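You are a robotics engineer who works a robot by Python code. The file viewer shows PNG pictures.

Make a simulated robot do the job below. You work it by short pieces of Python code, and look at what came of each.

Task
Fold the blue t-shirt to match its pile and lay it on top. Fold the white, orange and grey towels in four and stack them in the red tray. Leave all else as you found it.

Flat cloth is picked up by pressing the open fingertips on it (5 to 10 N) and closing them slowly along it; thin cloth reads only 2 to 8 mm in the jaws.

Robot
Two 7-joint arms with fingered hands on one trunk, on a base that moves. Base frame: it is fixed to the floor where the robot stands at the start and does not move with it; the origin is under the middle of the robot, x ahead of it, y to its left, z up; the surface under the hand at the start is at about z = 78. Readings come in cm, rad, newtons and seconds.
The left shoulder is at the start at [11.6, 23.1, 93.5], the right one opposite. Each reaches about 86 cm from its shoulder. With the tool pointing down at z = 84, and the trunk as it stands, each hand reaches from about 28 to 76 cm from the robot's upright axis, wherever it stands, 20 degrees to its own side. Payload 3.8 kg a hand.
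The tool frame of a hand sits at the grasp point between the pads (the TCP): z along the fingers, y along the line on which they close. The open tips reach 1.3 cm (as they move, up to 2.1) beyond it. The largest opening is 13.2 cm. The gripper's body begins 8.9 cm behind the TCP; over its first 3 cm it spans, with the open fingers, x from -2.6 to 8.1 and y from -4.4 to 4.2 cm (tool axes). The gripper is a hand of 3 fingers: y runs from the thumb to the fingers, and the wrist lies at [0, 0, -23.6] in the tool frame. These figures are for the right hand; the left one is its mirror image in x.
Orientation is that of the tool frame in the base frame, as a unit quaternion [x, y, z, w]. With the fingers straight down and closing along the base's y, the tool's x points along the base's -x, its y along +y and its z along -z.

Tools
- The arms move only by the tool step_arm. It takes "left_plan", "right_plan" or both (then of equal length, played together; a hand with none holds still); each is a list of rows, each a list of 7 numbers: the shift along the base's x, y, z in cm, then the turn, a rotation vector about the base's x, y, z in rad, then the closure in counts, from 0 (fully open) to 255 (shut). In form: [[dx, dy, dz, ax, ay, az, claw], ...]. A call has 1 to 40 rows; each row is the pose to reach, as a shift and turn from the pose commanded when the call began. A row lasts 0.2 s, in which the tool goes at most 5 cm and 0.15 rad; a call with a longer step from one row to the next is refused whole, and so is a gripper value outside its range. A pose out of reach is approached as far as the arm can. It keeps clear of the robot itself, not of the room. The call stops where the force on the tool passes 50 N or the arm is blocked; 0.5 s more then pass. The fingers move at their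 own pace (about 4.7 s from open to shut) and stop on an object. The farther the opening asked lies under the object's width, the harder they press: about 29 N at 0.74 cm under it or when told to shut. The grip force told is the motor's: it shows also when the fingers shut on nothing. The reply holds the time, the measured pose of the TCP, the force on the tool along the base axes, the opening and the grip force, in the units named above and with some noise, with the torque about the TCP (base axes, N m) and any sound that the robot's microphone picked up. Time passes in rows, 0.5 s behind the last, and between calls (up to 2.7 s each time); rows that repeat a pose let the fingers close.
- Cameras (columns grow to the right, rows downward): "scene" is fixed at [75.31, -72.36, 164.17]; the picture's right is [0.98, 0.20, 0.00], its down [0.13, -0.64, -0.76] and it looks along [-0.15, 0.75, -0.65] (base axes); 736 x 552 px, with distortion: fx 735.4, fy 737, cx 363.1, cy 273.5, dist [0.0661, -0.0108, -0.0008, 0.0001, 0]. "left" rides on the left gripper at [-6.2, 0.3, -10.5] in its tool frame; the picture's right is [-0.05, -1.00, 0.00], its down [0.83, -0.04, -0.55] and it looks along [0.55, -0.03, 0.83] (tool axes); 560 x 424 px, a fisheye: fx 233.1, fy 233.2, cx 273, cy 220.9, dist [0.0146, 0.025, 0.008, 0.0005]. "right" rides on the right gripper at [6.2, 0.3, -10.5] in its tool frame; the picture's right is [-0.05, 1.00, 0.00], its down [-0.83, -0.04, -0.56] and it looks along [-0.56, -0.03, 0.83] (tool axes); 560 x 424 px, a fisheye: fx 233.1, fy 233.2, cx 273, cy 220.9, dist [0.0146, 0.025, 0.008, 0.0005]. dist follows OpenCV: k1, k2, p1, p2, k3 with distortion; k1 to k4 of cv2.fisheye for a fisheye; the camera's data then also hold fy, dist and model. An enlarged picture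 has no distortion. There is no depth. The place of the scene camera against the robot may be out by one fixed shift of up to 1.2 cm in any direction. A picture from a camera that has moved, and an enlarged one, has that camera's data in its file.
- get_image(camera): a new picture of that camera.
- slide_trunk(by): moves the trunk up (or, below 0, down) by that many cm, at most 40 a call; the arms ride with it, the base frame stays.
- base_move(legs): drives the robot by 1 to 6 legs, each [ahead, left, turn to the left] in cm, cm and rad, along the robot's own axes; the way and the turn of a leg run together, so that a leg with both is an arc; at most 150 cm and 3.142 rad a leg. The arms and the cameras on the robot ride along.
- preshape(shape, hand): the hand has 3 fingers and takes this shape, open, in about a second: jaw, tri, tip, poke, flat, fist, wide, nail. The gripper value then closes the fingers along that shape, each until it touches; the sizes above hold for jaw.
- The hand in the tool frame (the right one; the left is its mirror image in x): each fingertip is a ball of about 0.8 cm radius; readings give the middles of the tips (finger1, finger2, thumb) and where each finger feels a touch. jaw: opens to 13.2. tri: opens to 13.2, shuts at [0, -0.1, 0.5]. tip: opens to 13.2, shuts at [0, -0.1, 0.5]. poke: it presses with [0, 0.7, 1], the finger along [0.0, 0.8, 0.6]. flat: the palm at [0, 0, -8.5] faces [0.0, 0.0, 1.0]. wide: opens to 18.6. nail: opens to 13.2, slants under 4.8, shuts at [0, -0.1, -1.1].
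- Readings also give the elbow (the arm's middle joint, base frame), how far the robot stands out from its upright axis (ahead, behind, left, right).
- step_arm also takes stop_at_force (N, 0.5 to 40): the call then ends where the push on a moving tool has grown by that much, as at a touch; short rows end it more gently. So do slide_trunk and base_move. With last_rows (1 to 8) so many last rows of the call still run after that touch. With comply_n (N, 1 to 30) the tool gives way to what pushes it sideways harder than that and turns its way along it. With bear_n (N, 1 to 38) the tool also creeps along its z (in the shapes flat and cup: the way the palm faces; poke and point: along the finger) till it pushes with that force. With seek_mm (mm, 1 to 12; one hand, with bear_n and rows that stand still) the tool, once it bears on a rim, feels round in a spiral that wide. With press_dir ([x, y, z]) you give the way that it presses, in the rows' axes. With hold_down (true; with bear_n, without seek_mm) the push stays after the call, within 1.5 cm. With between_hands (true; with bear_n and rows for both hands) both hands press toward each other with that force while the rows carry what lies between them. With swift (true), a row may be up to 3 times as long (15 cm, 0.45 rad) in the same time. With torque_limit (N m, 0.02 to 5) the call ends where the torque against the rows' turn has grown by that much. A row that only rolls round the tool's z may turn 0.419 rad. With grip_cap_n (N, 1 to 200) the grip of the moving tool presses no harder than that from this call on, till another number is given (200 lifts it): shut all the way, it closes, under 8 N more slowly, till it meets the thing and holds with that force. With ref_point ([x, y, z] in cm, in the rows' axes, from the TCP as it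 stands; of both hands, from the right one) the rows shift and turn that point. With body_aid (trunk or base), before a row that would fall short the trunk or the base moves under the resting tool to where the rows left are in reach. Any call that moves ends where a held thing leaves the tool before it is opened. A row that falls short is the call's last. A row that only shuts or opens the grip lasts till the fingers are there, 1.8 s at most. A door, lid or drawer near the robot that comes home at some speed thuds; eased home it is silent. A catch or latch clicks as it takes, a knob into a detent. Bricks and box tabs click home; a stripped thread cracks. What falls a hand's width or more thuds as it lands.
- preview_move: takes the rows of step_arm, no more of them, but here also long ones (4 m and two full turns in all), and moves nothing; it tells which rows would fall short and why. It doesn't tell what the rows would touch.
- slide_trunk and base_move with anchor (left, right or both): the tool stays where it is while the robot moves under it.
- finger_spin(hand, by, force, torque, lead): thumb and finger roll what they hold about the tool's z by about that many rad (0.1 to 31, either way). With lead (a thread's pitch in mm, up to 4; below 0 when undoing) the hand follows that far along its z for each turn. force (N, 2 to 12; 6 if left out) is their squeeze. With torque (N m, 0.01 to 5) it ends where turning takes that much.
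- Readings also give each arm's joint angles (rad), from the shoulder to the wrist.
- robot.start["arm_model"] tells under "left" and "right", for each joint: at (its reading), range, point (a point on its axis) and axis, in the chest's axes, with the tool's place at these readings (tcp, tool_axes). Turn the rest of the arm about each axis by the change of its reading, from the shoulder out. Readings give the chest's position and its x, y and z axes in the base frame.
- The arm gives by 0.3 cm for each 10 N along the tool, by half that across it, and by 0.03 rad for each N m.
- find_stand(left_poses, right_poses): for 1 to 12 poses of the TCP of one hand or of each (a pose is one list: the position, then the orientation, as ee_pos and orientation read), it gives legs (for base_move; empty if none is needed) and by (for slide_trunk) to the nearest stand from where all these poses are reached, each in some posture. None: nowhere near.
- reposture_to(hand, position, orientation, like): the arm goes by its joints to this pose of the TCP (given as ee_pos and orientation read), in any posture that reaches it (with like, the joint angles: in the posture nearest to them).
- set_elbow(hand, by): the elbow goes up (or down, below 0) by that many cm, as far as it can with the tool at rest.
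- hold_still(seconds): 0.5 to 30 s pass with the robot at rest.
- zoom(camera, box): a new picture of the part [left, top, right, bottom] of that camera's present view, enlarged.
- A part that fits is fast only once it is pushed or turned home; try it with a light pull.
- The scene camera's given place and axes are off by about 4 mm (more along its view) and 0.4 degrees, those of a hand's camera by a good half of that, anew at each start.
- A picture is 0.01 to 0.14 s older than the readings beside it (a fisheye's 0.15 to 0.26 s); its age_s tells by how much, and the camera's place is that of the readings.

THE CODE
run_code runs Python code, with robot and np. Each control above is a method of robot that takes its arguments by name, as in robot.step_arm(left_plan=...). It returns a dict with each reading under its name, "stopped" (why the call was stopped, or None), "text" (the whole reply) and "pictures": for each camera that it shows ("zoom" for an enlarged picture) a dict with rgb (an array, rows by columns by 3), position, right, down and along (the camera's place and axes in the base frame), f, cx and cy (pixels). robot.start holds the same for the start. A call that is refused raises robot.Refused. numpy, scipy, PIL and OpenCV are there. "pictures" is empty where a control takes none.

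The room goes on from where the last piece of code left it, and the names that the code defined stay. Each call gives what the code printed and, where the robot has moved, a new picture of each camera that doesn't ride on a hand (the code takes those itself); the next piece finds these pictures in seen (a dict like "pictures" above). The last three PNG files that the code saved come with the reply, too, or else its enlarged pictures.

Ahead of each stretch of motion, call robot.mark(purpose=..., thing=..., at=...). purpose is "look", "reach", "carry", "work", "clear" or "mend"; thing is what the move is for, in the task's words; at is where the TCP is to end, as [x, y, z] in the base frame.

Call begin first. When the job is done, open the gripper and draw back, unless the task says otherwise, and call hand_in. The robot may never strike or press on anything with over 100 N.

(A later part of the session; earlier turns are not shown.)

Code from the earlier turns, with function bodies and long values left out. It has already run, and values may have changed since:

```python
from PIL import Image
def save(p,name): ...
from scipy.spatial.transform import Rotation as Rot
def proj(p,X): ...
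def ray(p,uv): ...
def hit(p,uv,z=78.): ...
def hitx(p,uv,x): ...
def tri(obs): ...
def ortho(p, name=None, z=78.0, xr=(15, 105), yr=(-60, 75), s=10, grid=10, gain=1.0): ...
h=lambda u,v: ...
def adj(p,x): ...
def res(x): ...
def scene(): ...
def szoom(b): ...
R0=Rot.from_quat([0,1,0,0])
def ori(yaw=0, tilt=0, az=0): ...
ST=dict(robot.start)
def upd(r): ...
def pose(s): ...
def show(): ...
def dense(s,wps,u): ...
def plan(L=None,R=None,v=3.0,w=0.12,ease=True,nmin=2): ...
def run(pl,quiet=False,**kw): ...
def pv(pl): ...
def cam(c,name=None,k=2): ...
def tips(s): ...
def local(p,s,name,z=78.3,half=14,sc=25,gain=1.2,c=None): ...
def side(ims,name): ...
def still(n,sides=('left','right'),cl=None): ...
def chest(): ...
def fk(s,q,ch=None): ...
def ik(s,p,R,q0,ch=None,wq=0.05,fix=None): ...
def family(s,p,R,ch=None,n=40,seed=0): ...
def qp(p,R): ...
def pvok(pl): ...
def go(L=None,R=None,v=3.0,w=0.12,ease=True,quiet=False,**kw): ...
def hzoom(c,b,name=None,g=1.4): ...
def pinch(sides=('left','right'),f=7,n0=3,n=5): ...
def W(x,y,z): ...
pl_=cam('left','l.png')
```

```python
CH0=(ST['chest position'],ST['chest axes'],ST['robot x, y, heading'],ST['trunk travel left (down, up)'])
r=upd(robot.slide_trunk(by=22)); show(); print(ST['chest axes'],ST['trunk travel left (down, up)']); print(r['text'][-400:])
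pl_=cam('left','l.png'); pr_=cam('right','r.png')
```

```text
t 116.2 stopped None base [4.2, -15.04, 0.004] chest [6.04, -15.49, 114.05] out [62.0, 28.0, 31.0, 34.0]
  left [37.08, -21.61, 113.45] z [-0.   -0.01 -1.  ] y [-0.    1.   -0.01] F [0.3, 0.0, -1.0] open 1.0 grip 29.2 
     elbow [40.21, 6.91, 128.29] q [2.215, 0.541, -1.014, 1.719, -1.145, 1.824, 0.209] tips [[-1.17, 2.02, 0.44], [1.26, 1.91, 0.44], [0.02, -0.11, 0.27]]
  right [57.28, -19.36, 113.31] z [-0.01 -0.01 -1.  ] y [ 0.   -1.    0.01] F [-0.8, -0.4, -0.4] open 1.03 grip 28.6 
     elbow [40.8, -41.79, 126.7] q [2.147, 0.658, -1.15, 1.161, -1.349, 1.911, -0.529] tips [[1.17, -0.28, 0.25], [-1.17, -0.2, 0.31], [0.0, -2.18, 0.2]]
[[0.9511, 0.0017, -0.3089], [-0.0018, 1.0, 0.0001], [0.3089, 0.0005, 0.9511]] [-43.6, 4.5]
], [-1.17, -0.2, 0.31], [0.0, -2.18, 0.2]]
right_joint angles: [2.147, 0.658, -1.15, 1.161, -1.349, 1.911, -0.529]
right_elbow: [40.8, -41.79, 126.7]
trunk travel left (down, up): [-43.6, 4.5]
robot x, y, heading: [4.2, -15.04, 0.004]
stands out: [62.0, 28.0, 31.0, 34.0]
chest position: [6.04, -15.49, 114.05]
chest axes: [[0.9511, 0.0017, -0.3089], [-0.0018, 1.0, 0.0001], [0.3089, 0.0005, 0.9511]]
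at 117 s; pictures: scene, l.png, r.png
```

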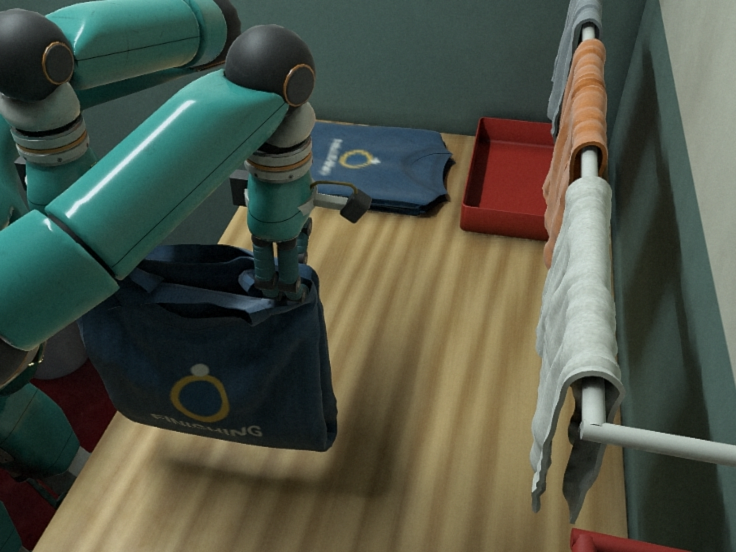

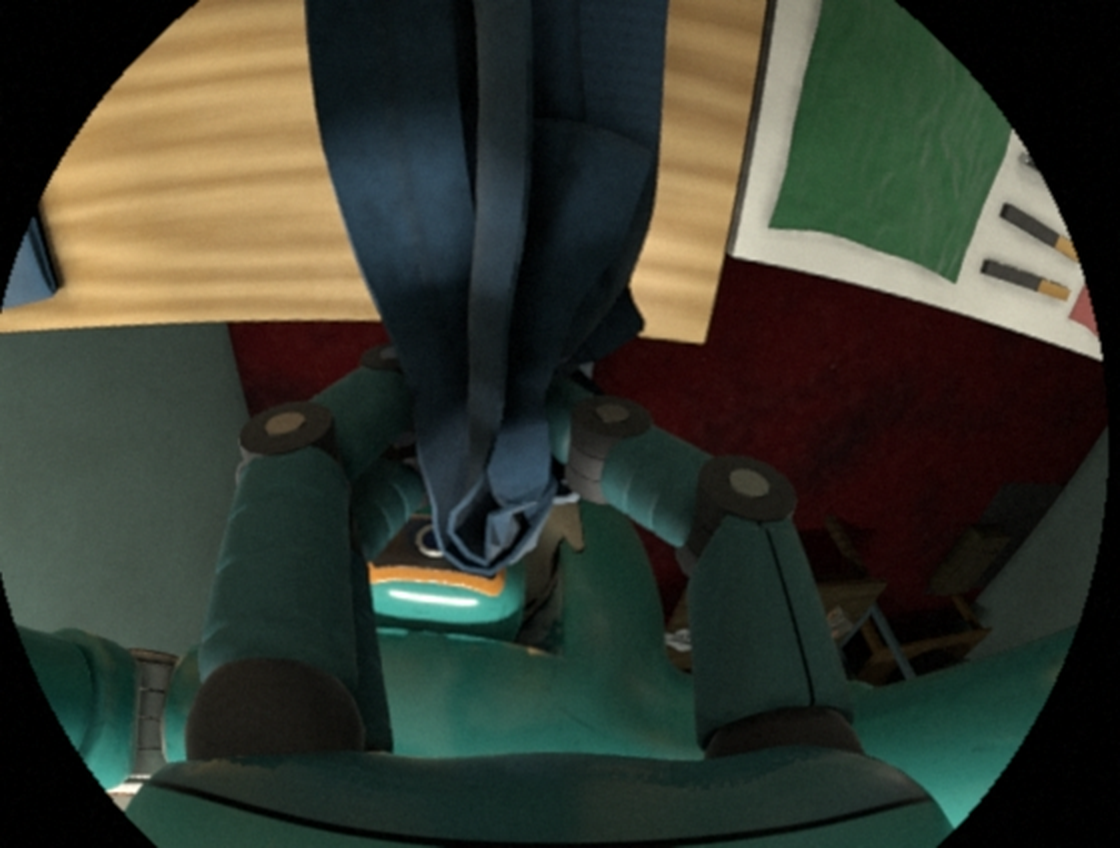

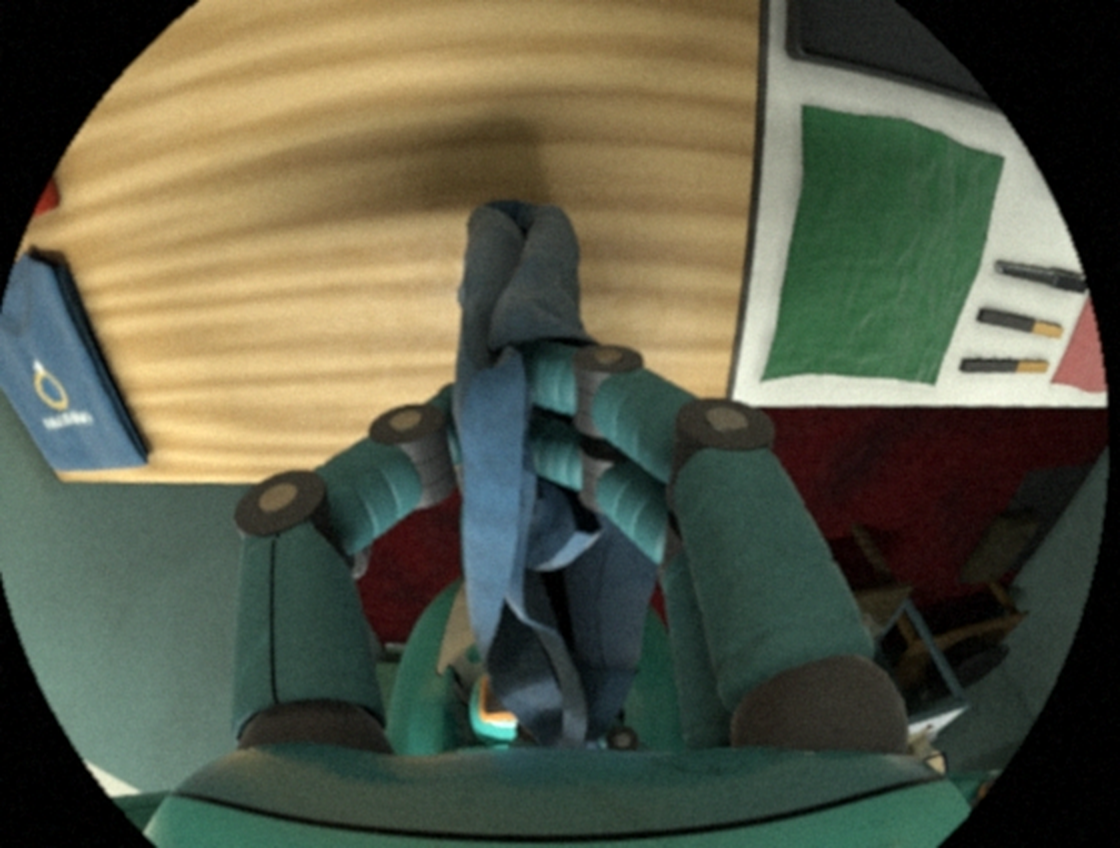

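```python
ps=cam('scene')
def hity(p,uv,y):
    w=ray(p,uv); t=(y-p['position'][1])/w[1]; return p['position']+t*w
print('bottom',hity(ps,(328,450),-21),hity(ps,(122,417),-23), tri([(ps,(331,448)),(pr_,h(520,203))]))
print('wall base',[hit(pl_,h(*uv),0) for uv in [(230,325),(246,410)]])
def chmodel(bx,by,hd,t):
    f=t/22.; pitch=np.radians(37.3+(18-37.3)*f); rel=np.array([7.13+(1.84-7.13)*f,0,92.3+21.75*f])
    Rz=Rot.from_euler('z',hd,degrees=True)
    return Rz.apply(rel)+[bx,by,0],(Rz*Rot.from_euler('y',pitch)).as_matrix()
def track(s,seq,q0):
    q=np.array(q0); out=[]
    for p,R,ch in seq:
        q,e,pts=ik(s,np.array(p,float),R,q,ch); out.append((q.copy(),e,pts))
    return out
def lin(a,b,n=5):
    # a,b: (p,R,(bx,by,hd,t))
    o=[]
    for f in np.linspace(0,1,n+1)[1:]:
        o.append((np.array(a[0])*(1-f)+np.array(b[0])*f,Rot.from_rotvec((b[1]*a[1].inv()).as_rotvec()*f)*a[1],chmodel(*(np.array(a[2])*(1-f)+np.array(b[2])*f))))
    return o
def sim(s,keys,n=5,verbose=True,q0=None):
    q=np.array(ST[s+'_joint angles']) if q0 is None else q0; res=[]
    for a,b in zip(keys[:-1],keys[1:]):
        o=track(s,lin(a,b,n),q); q=o[-1][0]
        em=max(x[1] for x in o); ym=max(x[2][3][1] for x in o); res.append((em,ym))
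        if verbose: print(' ',s,np.array(b[0]),b[2],'q',q,'err %.1f'%em,'elbow',o[-1][2][3],'ymax %.0f'%ym)
    return res
Bnow=(4.2,-15.4,0,22)
for B in [(2,28,15,22),(0,26,25,22),(4,30,10,22)]:
  for t0 in (15,40):
    print(B,t0)
    for s,y,yw in(('left',67,-90),('right',47,90)):
        keys=[(*pose(s),Bnow),((35,y,113),ori(yw,t0,0),B),((47,y,96),ori(yw,t0/2,0),B),((59,y,85),ori(yw,0,0),B),((68,y,84),ori(yw,15,0),B)]
        sim(s,keys)
```

```text
bottom [ 60.72 -21.    89.14] [ 35.68 -23.    91.86] (array([ 60.33, -17.76,  85.04]), [np.float64(0.10608902172098056), np.float64(0.10608902172097612)])
wall base [array([-0.17, 76.09,  0.  ]), array([-31.54,  78.67,   0.  ])]
(2, 28, 15, 22) 15
  left [ 35  67 113] (2, 28, 15, 22) q [ 1.46  1.49 -0.39  2.05 -1.32  1.91 -2.41] err 0.0 elbow [  9.72  83.49 119.84] ymax 83
  left [47 67 96] (2, 28, 15, 22) q [ 1.37  1.14 -0.71  1.73 -1.72  1.75 -2.58] err 0.0 elbow [ 18.35  80.21 111.28] ymax 83
  left [59 67 85] (2, 28, 15, 22) q [ 1.54  0.67 -0.92  0.82 -1.89  1.61 -2.98] err 0.0 elbow [ 29.15  68.95 108.56] ymax 79
  left [68 67 84] (2, 28, 15, 22) q [ 1.69  0.63 -1.37  0.65 -1.57  1.13 -3.  ] err 1.3 elbow [ 30.99  66.47 111.4 ] ymax 68
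  right [ 35  47 113] (2, 28, 15, 22) q [ 2.46  0.48 -1.3   1.63 -1.23  1.67  1.96] err 0.0 elbow [ 38.27  18.66 134.16] ymax 19
  right [47 47 96] (2, 28, 15, 22) q [ 2.1   0.48 -1.49  1.47 -1.44  1.44  1.69] err 0.0 elbow [ 44.    17.3  122.93] ymax 18
  right [59 47 85] (2, 28, 15, 22) q [ 1.88  0.24 -1.52  0.68 -1.42  1.4   1.08] err 0.0 elbow [ 42.61  22.42 113.32] ymax 22
  right [68 47 84] (2, 28, 15, 22) q [ 1.86  0.03 -1.59  0.19 -1.51  1.22  0.85] err 0.4 elbow [ 38.79  27.58 110.86] ymax 28
(2, 28, 15, 22) 40
  left [ 35  67 113] (2, 28, 15, 22) q [ 1.61  2.05 -0.79  2.39 -1.37  1.09 -2.46] err 0.0 elbow [ -5.98  81.5  126.69] ymax 81
  left [47 67 96] (2, 28, 15, 22) q [ 1.51  1.39 -1.05  1.94 -1.69  1.31 -2.47] err 0.0 elbow [ 13.43  82.64 117.44] ymax 84
  left [59 67 85] (2, 28, 15, 22) q [ 1.64  0.72 -1.21  0.83 -1.64  1.49 -2.96] err 0.0 elbow [ 29.3   69.49 111.25] ymax 81
  left [68 67 84] (2, 28, 15, 22) q [ 1.69  0.63 -1.37  0.65 -1.57  1.13 -3.  ] err 1.3 elbow [ 30.99  66.47 111.4 ] ymax 69
  right [ 35  47 113] (2, 28, 15, 22) q [ 2.48  0.35 -1.28  1.81 -1.56  1.86  2.21] err 0.0 elbow [ 36.43  22.3  133.86] ymax 22
  right [47 47 96] (2, 28, 15, 22) q [ 2.07  0.46 -1.44  1.62 -1.71  1.53  1.87] err 0.0 elbow [ 44.09  17.76 121.77] ymax 21
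  right [59 47 85] (2, 28, 15, 22) q [ 1.84  0.23 -1.4   0.68 -1.54  1.44  1.09] err 0.0 elbow [ 42.62  22.25 112.34] ymax 22
  right [68 47 84] (2, 28, 15, 22) q [ 1.86  0.03 -1.53  0.19 -1.57  1.23  0.85] err 0.4 elbow [ 38.8   27.58 110.85] ymax 28
(0, 26, 25, 22) 15
  left [ 35  67 113] (0, 26, 25, 22) q [ 1.67  1.22 -0.62  1.82 -1.46  1.91 -2.56] err 0.0 elbow [  7.39  79.93 119.53] ymax 80
  left [47 67 96] (0, 26, 25, 22) q [ 1.59  0.87 -0.88  1.4  -1.77  1.7  -2.76] err 0.0 elbow [ 16.03  75.2  112.35] ymax 79
  left [59 67 85] (0, 26, 25, 22) q [ 1.77  0.48 -1.38  0.63 -1.57  1.37 -3.  ] err 4.2 elbow [ 24.77  64.27 112.41] ymax 73
  left [68 67 84] (0, 26, 25, 22) q [ 1.77  0.4  -1.45  0.53 -1.57  1.04 -3.  ] err 6.2 elbow [ 25.61  62.15 111.36] ymax 64
  right [ 35  47 113] (0, 26, 25, 22) q [ 2.4   0.61 -1.33  1.67 -1.24  1.71  2.02] err 0.0 elbow [ 40.04  19.36 133.49] ymax 19
  right [47 47 96] (0, 26, 25, 22) q [ 2.05  0.66 -1.49  1.54 -1.46  1.46  1.74] err 0.0 elbow [ 45.66  17.32 122.62] ymax 19
  right [59 47 85] (0, 26, 25, 22) q [ 1.82  0.47 -1.51  0.84 -1.43  1.38  1.18] err 0.0 elbow [ 45.02  21.05 113.74] ymax 21
  right [68 47 84] (0, 26, 25, 22) q [ 1.82  0.35 -1.58  0.53 -1.57  1.23  1.04] err 0.0 elbow [ 43.14  24.32 112.22] ymax 24
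(0, 26, 25, 22) 40
  left [ 35  67 113] (0, 26, 25, 22) q [ 1.45  1.56 -0.54  2.18 -1.56  1.33 -2.5 ] err 0.0 elbow [ -3.79  81.96 120.43] ymax 82
  left [47 67 96] (0, 26, 25, 22) q [ 1.52  1.03 -0.92  1.64 -1.8   1.46 -2.66] err 0.0 elbow [ 11.73  78.16 112.6 ] ymax 82
  left [59 67 85] (0, 26, 25, 22) q [ 1.77  0.48 -1.38  0.63 -1.57  1.37 -3.  ] err 4.2 elbow [ 24.77  64.27 112.41] ymax 76
  left [68 67 84] (0, 26, 25, 22) q [ 1.77  0.4  -1.45  0.53 -1.57  1.04 -3.  ] err 6.2 elbow [ 25.61  62.15 111.36] ymax 64
  right [ 35  47 113] (0, 26, 25, 22) q [ 2.42  0.47 -1.32  1.84 -1.56  1.92  2.25] err 0.0 elbow [ 37.99  23.34 133.1 ] ymax 23
  right [47 47 96] (0, 26, 25, 22) q [ 2.01  0.62 -1.44  1.67 -1.72  1.56  1.92] err 0.0 elbow [ 45.68  18.05 121.41] ymax 22
  right [59 47 85] (0, 26, 25, 22) q [ 1.78  0.46 -1.39  0.84 -1.54  1.44  1.18] err 0.0 elbow [ 45.04  20.83 112.53] ymax 21
  right [68 47 84] (0, 26, 25, 22) q [ 1.79  0.34 -1.47  0.53 -1.68  1.26  1.04] err 0.0 elbow [ 43.17  24.16 111.59] ymax 24
(4, 30, 10, 22) 15
  left [ 35  67 113] (4, 30, 10, 22) q [ 1.22  1.52 -0.04  2.17 -1.24  2.01 -2.26] err 0.0 elbow [ 13.89  85.65 117.89] ymax 86
  left [47 67 96] (4, 30, 10, 22) q [ 1.15  1.19 -0.46  1.91 -1.74  1.85 -2.47] err 0.0 elbow [ 20.85  82.65 108.58] ymax 85
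  left [59 67 85] (4, 30, 10, 22) q [ 1.34  0.82 -0.72  1.18 -1.97  1.72 -2.81] err 0.0 elbow [ 30.11  74.09 105.45] ymax 81
  left [68 67 84] (4, 30, 10, 22) q [ 1.4   0.72 -0.73  0.95 -2.09  1.41 -2.91] err 0.0 elbow [ 32.28  71.06 105.42] ymax 74
  right [ 35  47 113] (4, 30, 10, 22) q [ 2.5   0.44 -1.28  1.68 -1.2   1.64  1.97] err 0.0 elbow [ 38.28  18.62 134.99] ymax 19
  right [47 47 96] (4, 30, 10, 22) q [ 2.14  0.43 -1.5   1.52 -1.43  1.42  1.7 ] err 0.0 elbow [ 44.26  17.39 123.59] ymax 18
  right [59 47 85] (4, 30, 10, 22) q [ 1.9   0.21 -1.54  0.77 -1.41  1.38  1.12] err 0.0 elbow [ 43.53  21.93 113.78] ymax 22
  right [68 47 84] (4, 30, 10, 22) q [ 1.89  0.03 -1.6   0.35 -1.52  1.22  0.92] err 0.0 elbow [ 40.69  26.43 111.59] ymax 26
(4, 30, 10, 22) 40
  left [ 35  67 113] (4, 30, 10, 22) q [ 0.84  1.29  0.54  2.48 -1.51  2.01 -2.27] err 0.6 elbow [ 13.    85.69 108.77] ymax 86
  left [47 67 96] (4, 30, 10, 22) q [ 0.91  1.08 -0.16  2.1  -1.96  1.86 -2.49] err 0.0 elbow [ 18.25  82.28 102.91] ymax 85
  left [59 67 85] (4, 30, 10, 22) q [ 1.28  0.75 -0.55  1.17 -2.12  1.81 -2.86] err 0.0 elbow [ 30.17  72.81 103.17] ymax 81
  left [68 67 84] (4, 30, 10, 22) q [ 1.35  0.66 -0.56  0.95 -2.23  1.48 -2.96] err 0.0 elbow [ 32.28  70.   103.72] ymax 72
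  right [ 35  47 113] (4, 30, 10, 22) q [ 2.53  0.32 -1.26  1.86 -1.53  1.83  2.22] err 0.0 elbow [ 36.4   22.41 134.85] ymax 22
  right [47 47 96] (4, 30, 10, 22) q [ 2.1   0.41 -1.45  1.67 -1.69  1.51  1.89] err 0.0 elbow [ 44.37  17.91 122.48] ymax 21
  right [59 47 85] (4, 30, 10, 22) q [ 1.86  0.21 -1.42  0.77 -1.52  1.43  1.12] err 0.0 elbow [ 43.55  21.7  112.63] ymax 22
  right [68 47 84] (4, 30, 10, 22) q [ 1.87  0.03 -1.49  0.35 -1.64  1.24  0.92] err 0.0 elbow [ 40.7   26.35 111.27] ymax 26
at 117 s; pictures: none, as the robot has not moved
```

```python
a=szoom([0,230,200,552]); z1=hzoom('left',[150,200,400,400]); z2=hzoom('right',[170,240,370,400])
side([Image.fromarray(np.clip(a['rgb']*1.8,0,255).astype(np.uint8))],'a.png')
side([Image.fromarray(np.clip(z1['rgb']*2,0,255).astype(np.uint8)),Image.fromarray(np.clip(z2['rgb']*2,0,255).astype(np.uint8))],'b.png')
for B in [(7,18,30,22),(6,17,30,22),(5,18,28,22)]:
    print(B)
    for s,y,yw in(('left',67,-60),('right',47,90)):
        keys=[(*pose(s),Bnow),((35,y,113),ori(yw,12,180),B),((47,y,96),ori(yw,0,0),B),((59,y,85),ori(yw,18,0),B),((68,y,84),ori(yw,30,0),B)]
        sim(s,keys)
```

```text
(7, 18, 30, 22)
  left [ 35  67 113] (7, 18, 30, 22) q [ 2.16  1.22 -1.41  1.41 -1.17  2.01 -2.43] err 0.0 elbow [ 11.14  69.37 128.31] ymax 69
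  left [47 67 96] (7, 18, 30, 22) q [ 1.89  1.01 -1.45  1.3  -1.37  1.52 -2.46] err 0.0 elbow [ 17.17  68.93 120.65] ymax 70
  left [59 67 85] (7, 18, 30, 22) q [ 1.7   0.76 -1.43  0.98 -1.51  1.06 -2.56] err 0.0 elbow [ 22.32  65.63 112.98] ymax 69
  left [68 67 84] (7, 18, 30, 22) q [ 1.69  0.45 -1.32  0.41 -1.44  0.89 -2.89] err 0.0 elbow [ 28.12  57.97 109.58] ymax 65
  right [ 35  47 113] (7, 18, 30, 22) q [ 2.37  0.5  -1.38  1.32 -0.88  1.61  1.9 ] err 0.0 elbow [ 46.5   18.17 131.71] ymax 18
  right [47 47 96] (7, 18, 30, 22) q [ 2.15  0.51 -1.61  1.38 -1.22  1.37  1.78] err 0.0 elbow [ 50.41  17.69 124.5 ] ymax 18
  right [59 47 85] (7, 18, 30, 22) q [ 2.02  0.42 -1.83  1.22 -1.56  1.18  1.77] err 0.0 elbow [ 50.56  19.4  118.93] ymax 19
  right [68 47 84] (7, 18, 30, 22) q [ 1.98  0.37 -1.93  1.01 -1.7   1.11  1.71] err 0.0 elbow [ 50.02  20.41 116.69] ymax 20
(6, 17, 30, 22)
  left [ 35  67 113] (6, 17, 30, 22) q [ 2.16  1.19 -1.43  1.34 -1.19  2.01 -2.48] err 0.0 elbow [ 11.04  67.99 128.38] ymax 68
  left [47 67 96] (6, 17, 30, 22) q [ 1.9   0.98 -1.47  1.21 -1.36  1.52 -2.51] err 0.0 elbow [ 17.1   67.37 120.54] ymax 68
  left [59 67 85] (6, 17, 30, 22) q [ 1.71  0.72 -1.44  0.87 -1.47  1.07 -2.64] err 0.0 elbow [ 22.44  63.55 112.7 ] ymax 67
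  left [68 67 84] (6, 17, 30, 22) q [ 1.69  0.37 -1.17  0.24 -1.52  0.91 -3.  ] err 0.8 elbow [ 28.29  54.75 109.37] ymax 62
  right [ 35  47 113] (6, 17, 30, 22) q [ 2.36  0.47 -1.37  1.24 -0.89  1.63  1.86] err 0.0 elbow [ 45.23  17.99 131.16] ymax 18
  right [47 47 96] (6, 17, 30, 22) q [ 2.14  0.49 -1.6   1.3  -1.23  1.4   1.74] err 0.0 elbow [ 49.11  17.47 123.85] ymax 18
  right [59 47 85] (6, 17, 30, 22) q [ 2.    0.39 -1.81  1.12 -1.55  1.19  1.71] err 0.0 elbow [ 49.1   19.16 118.09] ymax 19
  right [68 47 84] (6, 17, 30, 22) q [ 1.95  0.32 -1.91  0.89 -1.68  1.11  1.63] err 0.0 elbow [ 48.3   20.36 115.55] ymax 20
(5, 18, 28, 22)
  left [ 35  67 113] (5, 18, 28, 22) q [ 2.16  1.21 -1.43  1.37 -1.18  2.01 -2.44] err 0.0 elbow [ 11.11  69.1  128.34] ymax 69
  left [47 67 96] (5, 18, 28, 22) q [ 1.89  1.01 -1.47  1.24 -1.36  1.52 -2.47] err 0.0 elbow [ 17.14  68.42 120.63] ymax 69
  left [59 67 85] (5, 18, 28, 22) q [ 1.71  0.75 -1.44  0.9  -1.48  1.07 -2.59] err 0.0 elbow [ 22.36  64.68 112.86] ymax 68
  left [68 67 84] (5, 18, 28, 22) q [ 1.7   0.37 -1.22  0.21 -1.46  0.91 -3.  ] err 0.5 elbow [ 28.57  55.04 109.45] ymax 64
  right [ 35  47 113] (5, 18, 28, 22) q [ 2.36  0.46 -1.36  1.23 -0.9   1.65  1.83] err 0.0 elbow [ 44.17  17.85 130.99] ymax 18
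  right [47 47 96] (5, 18, 28, 22) q [ 2.13  0.47 -1.59  1.28 -1.23  1.4   1.7 ] err 0.0 elbow [ 47.92  17.37 123.59] ymax 18
  right [59 47 85] (5, 18, 28, 22) q [ 2.    0.37 -1.8   1.09 -1.55  1.19  1.66] err 0.0 elbow [ 47.83  19.16 117.7 ] ymax 19
  right [68 47 84] (5, 18, 28, 22) q [ 1.94  0.29 -1.89  0.83 -1.68  1.1   1.57] err 0.0 elbow [ 46.84  20.59 114.94] ymax 21
at 117 s; pictures: a.png, b.png
```

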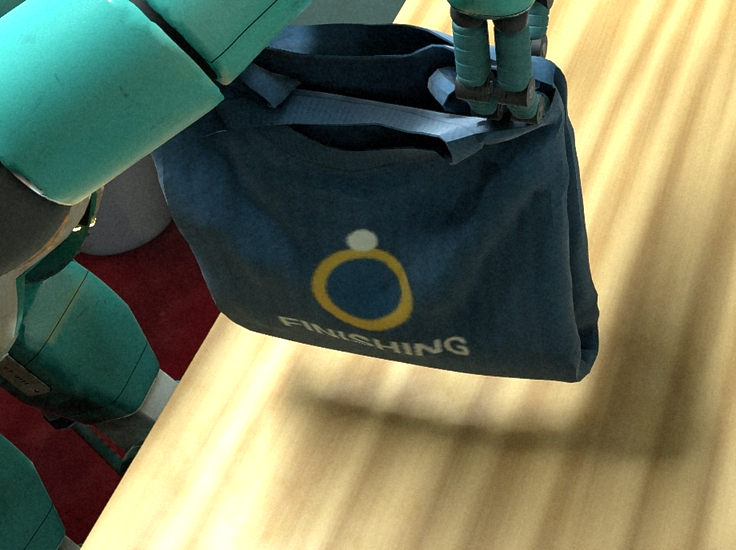

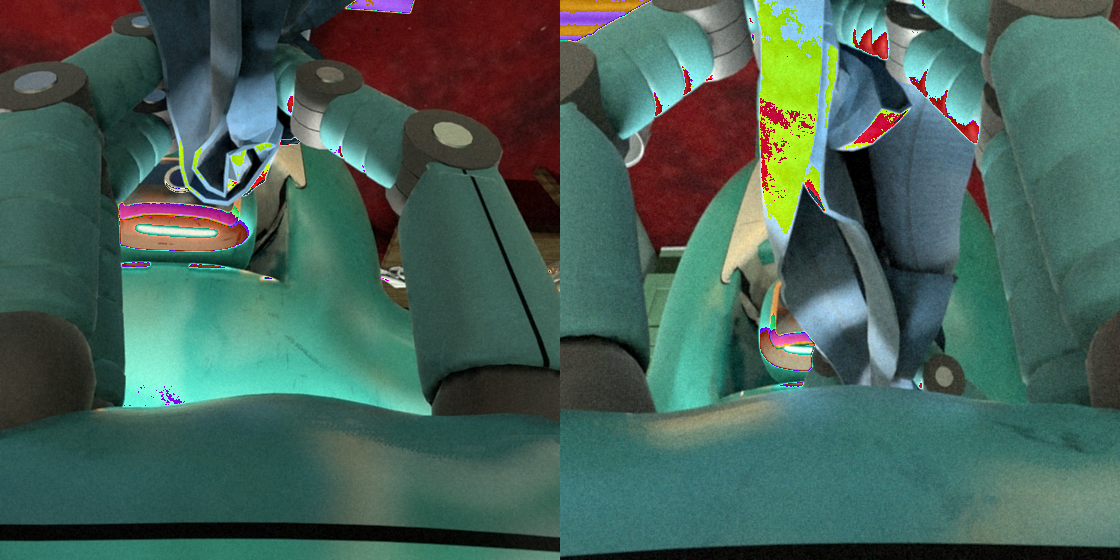

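```python
def base(): b=ST['robot x, y, heading']; return np.array(b[:2],float),b[2]
def remap(p,R,Bt):
    # world pose wanted with the base at Bt -> the pose to take with the base where it is now
    b,hd=base(); b=b+[0,-0.4]*np.array([0,0]); Rz=Rot.from_euler('z',hd-np.radians(Bt[2]))
    return Rz.apply(np.array(p,float)-[Bt[0],Bt[1],0])+[b[0],b[1],0],Rz*R
def pair(Lend,Rend,n=6):
    pL,RL=pose('left'); pR,RR=pose('right')
    m0=(pL+pR)/2; m1=(Lend[0]+Rend[0])/2; d0=pL-pR; d1=Lend[0]-Rend[0]
    a0=np.arctan2(d0[1],d0[0]); a1=np.arctan2(d1[1],d1[0]); da=(a1-a0+np.pi)%(2*np.pi)-np.pi
    Ls=[];Rs=[]
    for f in np.linspace(0,1,n+1)[1:]:
        m=m0+(m1-m0)*f; l=np.hypot(*d0[:2])*(1-f)+np.hypot(*d1[:2])*f; a=a0+da*f
        d=np.array([l*np.cos(a),l*np.sin(a),d0[2]*(1-f)+d1[2]*f])
        Ls.append((m+d/2,Rot.from_rotvec((Lend[1]*RL.inv()).as_rotvec()*f)*RL)); Rs.append((m-d/2,Rot.from_rotvec((Rend[1]*RR.inv()).as_rotvec()*f)*RR))
    return Ls,Rs
Bt=(6,17,30)
Le=remap((33.6,67,112.5),ori(-63,10,180),Bt); Re=remap((33.6,46.8,112.5),ori(90,10,180),Bt); print(Le[0],Re[0])
Ls,Rs=pair(Le,Re)
pl=plan(L=Ls,R=Rs,v=2.2,w=0.085); pv(pl)
```

```text
[ 52.98  14.66 112.5 ] [ 42.95  -2.88 112.5 ]
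27 rows: every row is in reach
left fingertips at the last pose, as now bent (base frame): [[54.7, 13.4, 111.8], [54.7, 15.8, 112.1], [52.7, 14.7, 112.5]]
right fingertips at the last pose, as now bent (base frame): [[42.5, -4.1, 112.4], [43.6, -2.0, 112.4], [44.7, -4.0, 112.2]]
at 117 s; pictures: scene
```

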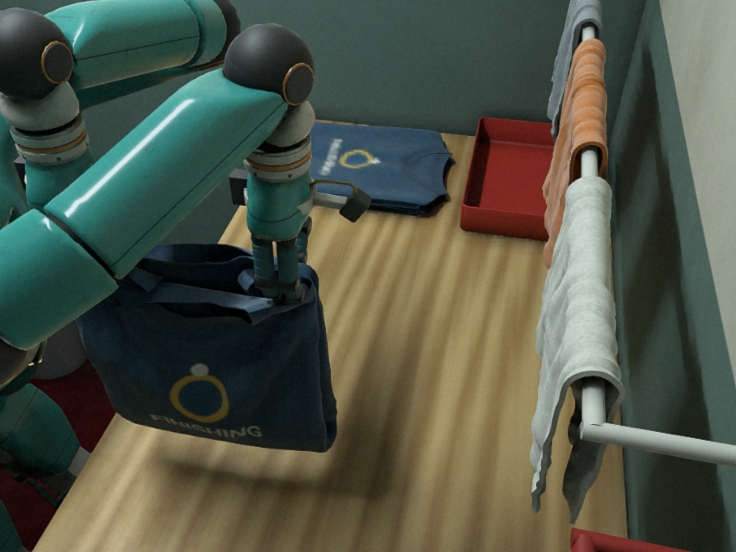

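```python
robot.mark(purpose='carry',thing='folded blue t-shirt, to its pile',at=[33.6,67,112.5])
run(pl)
def leg_to(x,y,hdeg):
    b,hd=base(); th=np.radians(hdeg)-hd; d=np.array([x,y])-b
    k=np.sinc(th/2/np.pi); a=-(hd+th/2)
    return [float((np.cos(a)*d[0]-np.sin(a)*d[1])/k),float((np.sin(a)*d[0]+np.cos(a)*d[1])/k),float(th)]
lg=leg_to(4,7,30); print(lg, 'elbow would be', remap(ST['left_elbow'],R0,(0,0,0))[0]*0+Rot.from_euler('z',np.radians(30)-base()[1]).apply(np.array(ST['left_elbow'])-[*base()[0],0])+[4,7,0])
```

```text
t 123.3 stopped None base [4.19, -15.04, 0.004] chest [6.0, -15.48, 114.02] out [58.0, 28.0, 51.0, 30.0]
  left [52.9, 14.66, 112.57] z [-0.14  0.08 -0.99] y [ 0.99 -0.05 -0.15] F [-0.4, -0.7, -0.8] open 0.97 grip 29.2 
     elbow [31.79, 28.39, 128.81] q [2.196, 1.281, -1.485, 1.45, -1.161, 1.937, -2.525] tips [[-1.24, 1.87, 0.48], [1.26, 1.91, 0.44], [0.02, -0.11, 0.27]]
  right [42.89, -2.87, 112.72] z [-0.15  0.09 -0.98] y [-0.86  0.48  0.18] F [0.2, 0.4, -0.4] open 0.96 grip 28.6 
     elbow [36.9, -33.21, 133.82] q [2.47, 0.459, -1.515, 1.278, -0.785, 1.539, 1.838] tips [[1.19, -0.38, 0.24], [-1.17, -0.2, 0.31], [-0.1, -2.14, 0.24]]
[5.626593033690361, 21.568913844847927, 0.5195987755982988] elbow would be [  6.39  58.4  128.81]
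at 123 s; pictures: scene
```

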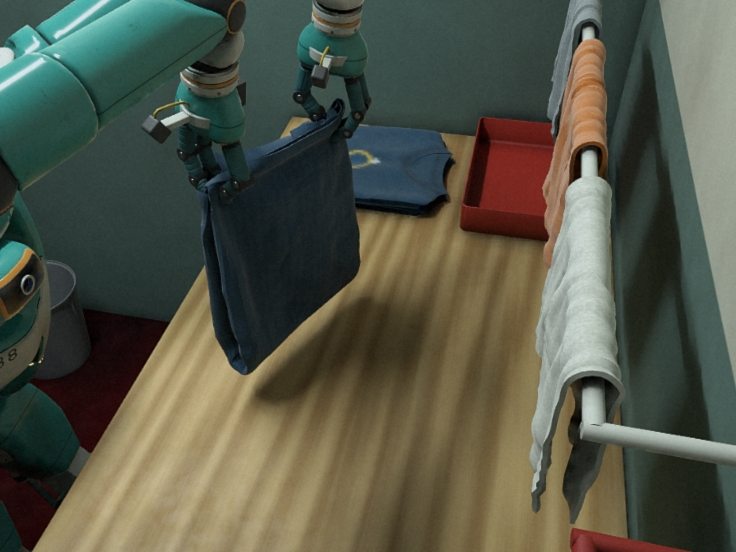

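```python
r=upd(robot.base_move(legs=[leg_to(6,8,30)])); show()
pl_=cam('left','l.png'); pr_=cam('right','r.png')
```

```text
t 128.6 stopped None base [6.05, 7.1, 0.517] chest [7.87, 8.07, 114.02] out [58.0, 28.0, 51.0, 30.0]
  left [33.88, 57.34, 112.65] z [-0.17  0.01 -0.98] y [ 0.88  0.45 -0.15] F [0.3, -0.7, -0.8] open 0.96 grip 28.6 
     elbow [9.02, 58.91, 128.9] q [2.197, 1.274, -1.487, 1.445, -1.161, 1.946, -2.525] tips [[-1.24, 1.87, 0.48], [1.25, 1.87, 0.44], [-0.01, -0.09, 0.12]]
  right [33.84, 37.16, 112.74] z [-0.18  0.   -0.98] y [-0.98 -0.    0.18] F [0.0, 0.5, -0.6] open 0.95 grip 29.3 
     elbow [43.51, 7.91, 133.79] q [2.47, 0.459, -1.515, 1.279, -0.785, 1.539, 1.836] tips [[1.19, -0.38, 0.24], [-1.17, -0.2, 0.31], [-0.1, -2.14, 0.24]]
at 129 s; pictures: scene, l.png, r.png
```

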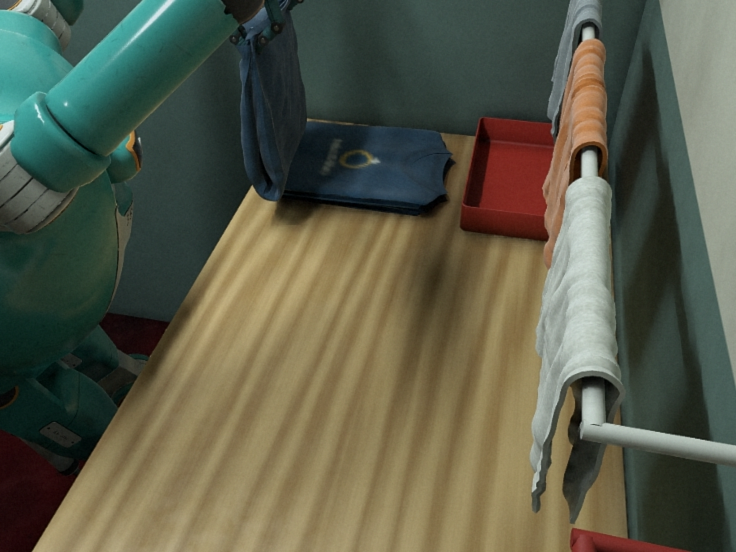

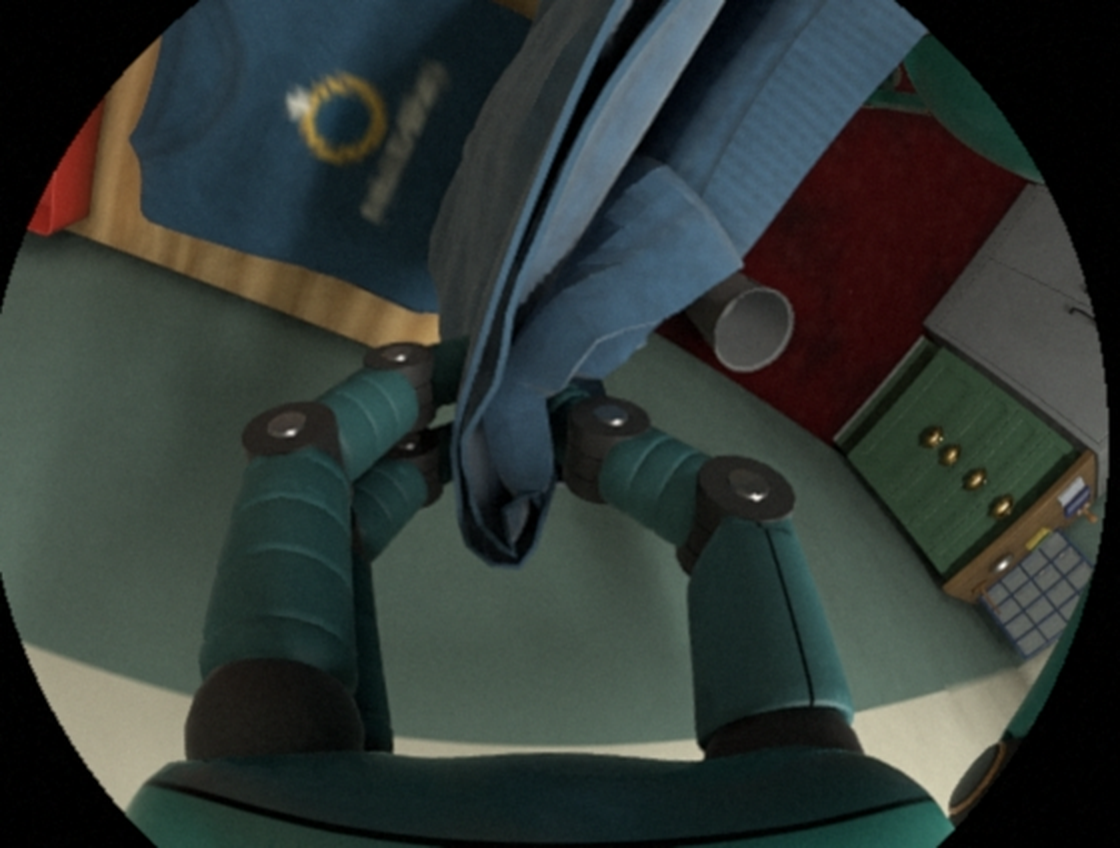

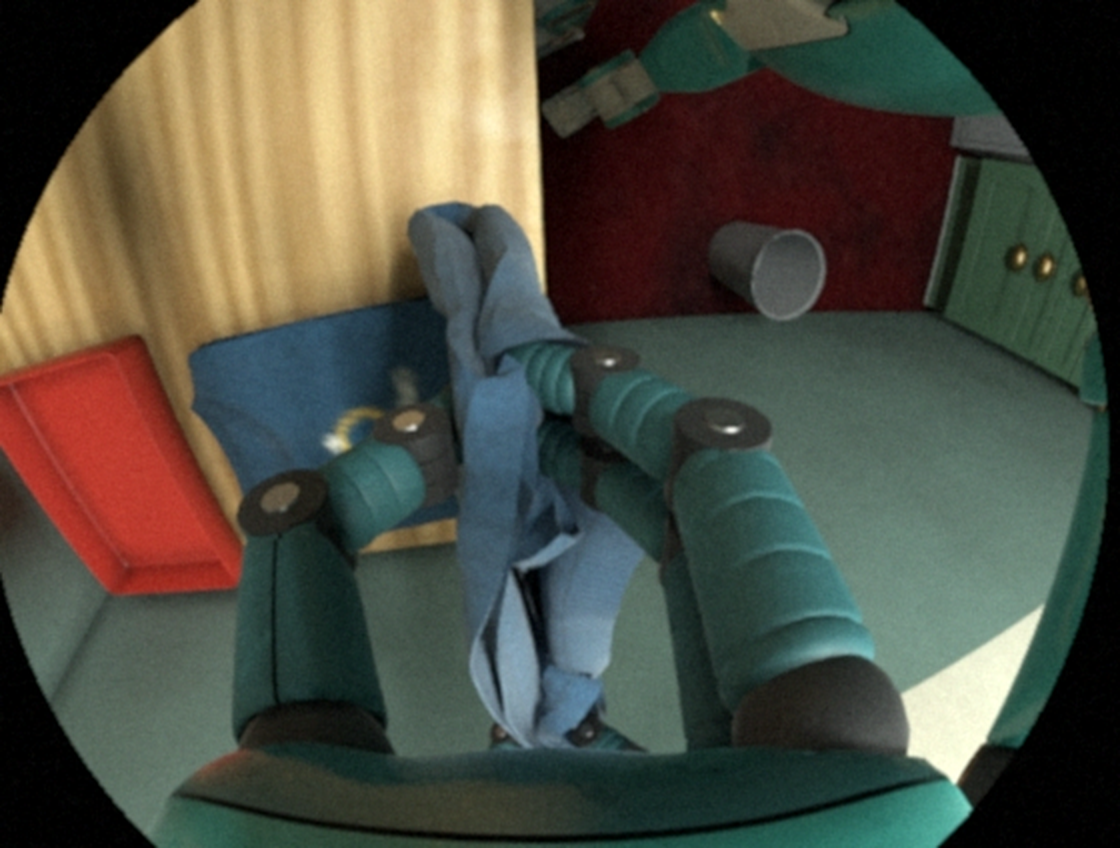

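```python
ps=cam('scene')
print('wall base L',[hit(pl_,h(*uv),0) for uv in [(660,335),(720,372),(830,443)]])
print('wall base R',[hit(pr_,h(*uv),0) for uv in [(570,322),(740,314),(925,311)]])
print('table end L',[hit(pl_,h(*uv),78) for uv in [(75,232),(350,342)]])
# wall paint line: same height from both cameras
for y in (75,76,77,78,79,80): print(y,[round(hity(pl_,h(*uv),y)[2],1) for uv in [(25,642),(190,696),(550,744),(860,706)]],[round(hity(pr_,h(*uv),y)[2],1) for uv in [(905,692),(1040,606)]])
print('bottom right corner',tri([(ps,(271,201)),(pr_,h(455,203))]))
side([ortho(pl_,None,z=81,xr=(25,100),yr=(35,80),s=12,grid=5,gain=1.4),ortho(pr_,None,z=81,xr=(25,100),yr=(35,80),s=12,grid=5,gain=1.2)],'o1.png')
print('tray rim',tri([(ps,(463,205)),(pr_,h(138,336))]),[hit(pr_,h(*uv),84) for uv in [(138,336),(0,377),(112,594),(238,588)]])
```

```text
wall base L [array([-38.92,  78.48,  -0.  ]), array([-67.51,  79.17,   0.  ]), array([-146.31,   79.8 ,    0.  ])]
wall base R [array([ 8.72, 74.61, -0.  ]), array([-46.83,  76.04,  -0.  ]), array([-142.17,   76.48,    0.  ])]
table end L [array([74.3 , 74.98, 78.  ]), array([40.78, 76.41, 78.  ])]
75 [np.float64(115.3), np.float64(115.4), np.float64(115.5), np.float64(115.5)] [np.float64(114.3), np.float64(113.9)]
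76 [np.float64(115.0), np.float64(115.1), np.float64(115.2), np.float64(115.2)] [np.float64(114.1), np.float64(113.7)]
77 [np.float64(114.7), np.float64(114.8), np.float64(114.9), np.float64(114.9)] [np.float64(113.9), np.float64(113.5)]
78 [np.float64(114.3), np.float64(114.5), np.float64(114.6), np.float64(114.6)] [np.float64(113.7), np.float64(113.3)]
79 [np.float64(114.0), np.float64(114.2), np.float64(114.3), np.float64(114.3)] [np.float64(113.5), np.float64(113.1)]
80 [np.float64(113.7), np.float64(113.9), np.float64(114.0), np.float64(114.0)] [np.float64(113.3), np.float64(112.9)]
bottom right corner (array([36.27, 33.6 , 84.64]), [np.float64(0.5172705379290885), np.float64(0.5172705379290805)])
tray rim (array([70.67, 40.16, 82.64]), [np.float64(1.668474977420086), np.float64(1.6684749774201015)]) [array([67.63, 38.92, 84.  ]), array([88.95, 38.75, 84.  ]), array([95.41, 72.98, 84.  ]), array([72.02, 73.34, 84.  ])]
at 130 s; pictures: o1.png
```

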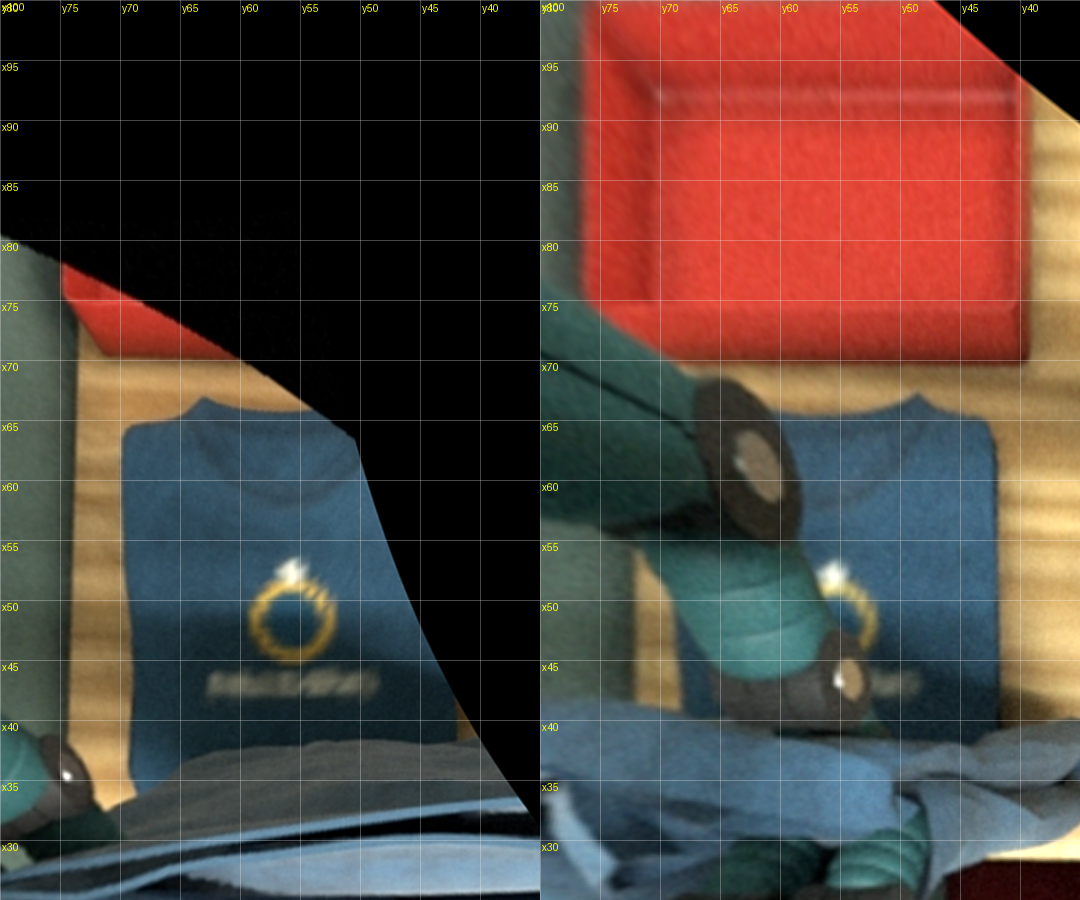

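```python
r=upd(robot.base_move(legs=[leg_to(6.3,15.2,30)])); show()
YL,YR=66.1,45.9
pl=plan(L=[((31.9,YL,111),ori(-63,10,180)),((33.3,YL,107.5),ori(-63,9,180)),((45,YL,95.5),ori(-66,0)),((58.5,YL,85.8),ori(-68,18,0)),((66.5,YL,85),ori(-62,32,0))],
        R=[((31.6,YR,111),ori(90,10,180)),((33,YR,107.5),ori(90,9,180)),((45,YR,95.5),ori(90,0)),((58.5,YR,85.8),ori(90,15,0)),((66.5,YR,85),ori(90,28,0))],v=2)
pv(pl)
pl_=cam('left','l.png'); pr_=cam('right','r.png')
```

```text
t 131.7 stopped None base [6.79, 15.42, 0.525] chest [8.09, 16.36, 114.02] out [58.0, 28.0, 51.0, 30.0]
  left [33.72, 65.83, 112.58] z [-0.17  0.   -0.98] y [ 0.88  0.45 -0.15] F [-0.2, -0.3, -0.8] open 0.96 grip 28.9 
     elbow [8.8, 67.09, 128.91] q [2.197, 1.274, -1.487, 1.445, -1.161, 1.946, -2.525] tips [[-1.24, 1.87, 0.48], [1.25, 1.87, 0.44], [-0.01, -0.09, 0.12]]
  right [33.81, 45.66, 112.71] z [-0.18 -0.   -0.98] y [-0.98 -0.01  0.18] F [-0.4, 0.8, -0.5] open 0.95 grip 28.2 
     elbow [43.7, 16.3, 133.8] q [2.47, 0.459, -1.515, 1.279, -0.785, 1.539, 1.836] tips [[1.19, -0.38, 0.24], [-1.17, -0.2, 0.31], [-0.1, -2.14, 0.24]]
27 rows: every row is in reach
left fingertips at the last pose, as now bent (base frame): [[68.6, 65.9, 85.8], [67.5, 68.0, 85.3], [66.4, 66.0, 84.9]]
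right fingertips at the last pose, as now bent (base frame): [[67.0, 44.6, 84.9], [66.8, 47.0, 84.8], [68.5, 45.8, 85.8]]
at 132 s; pictures: scene, l.png, r.png
```

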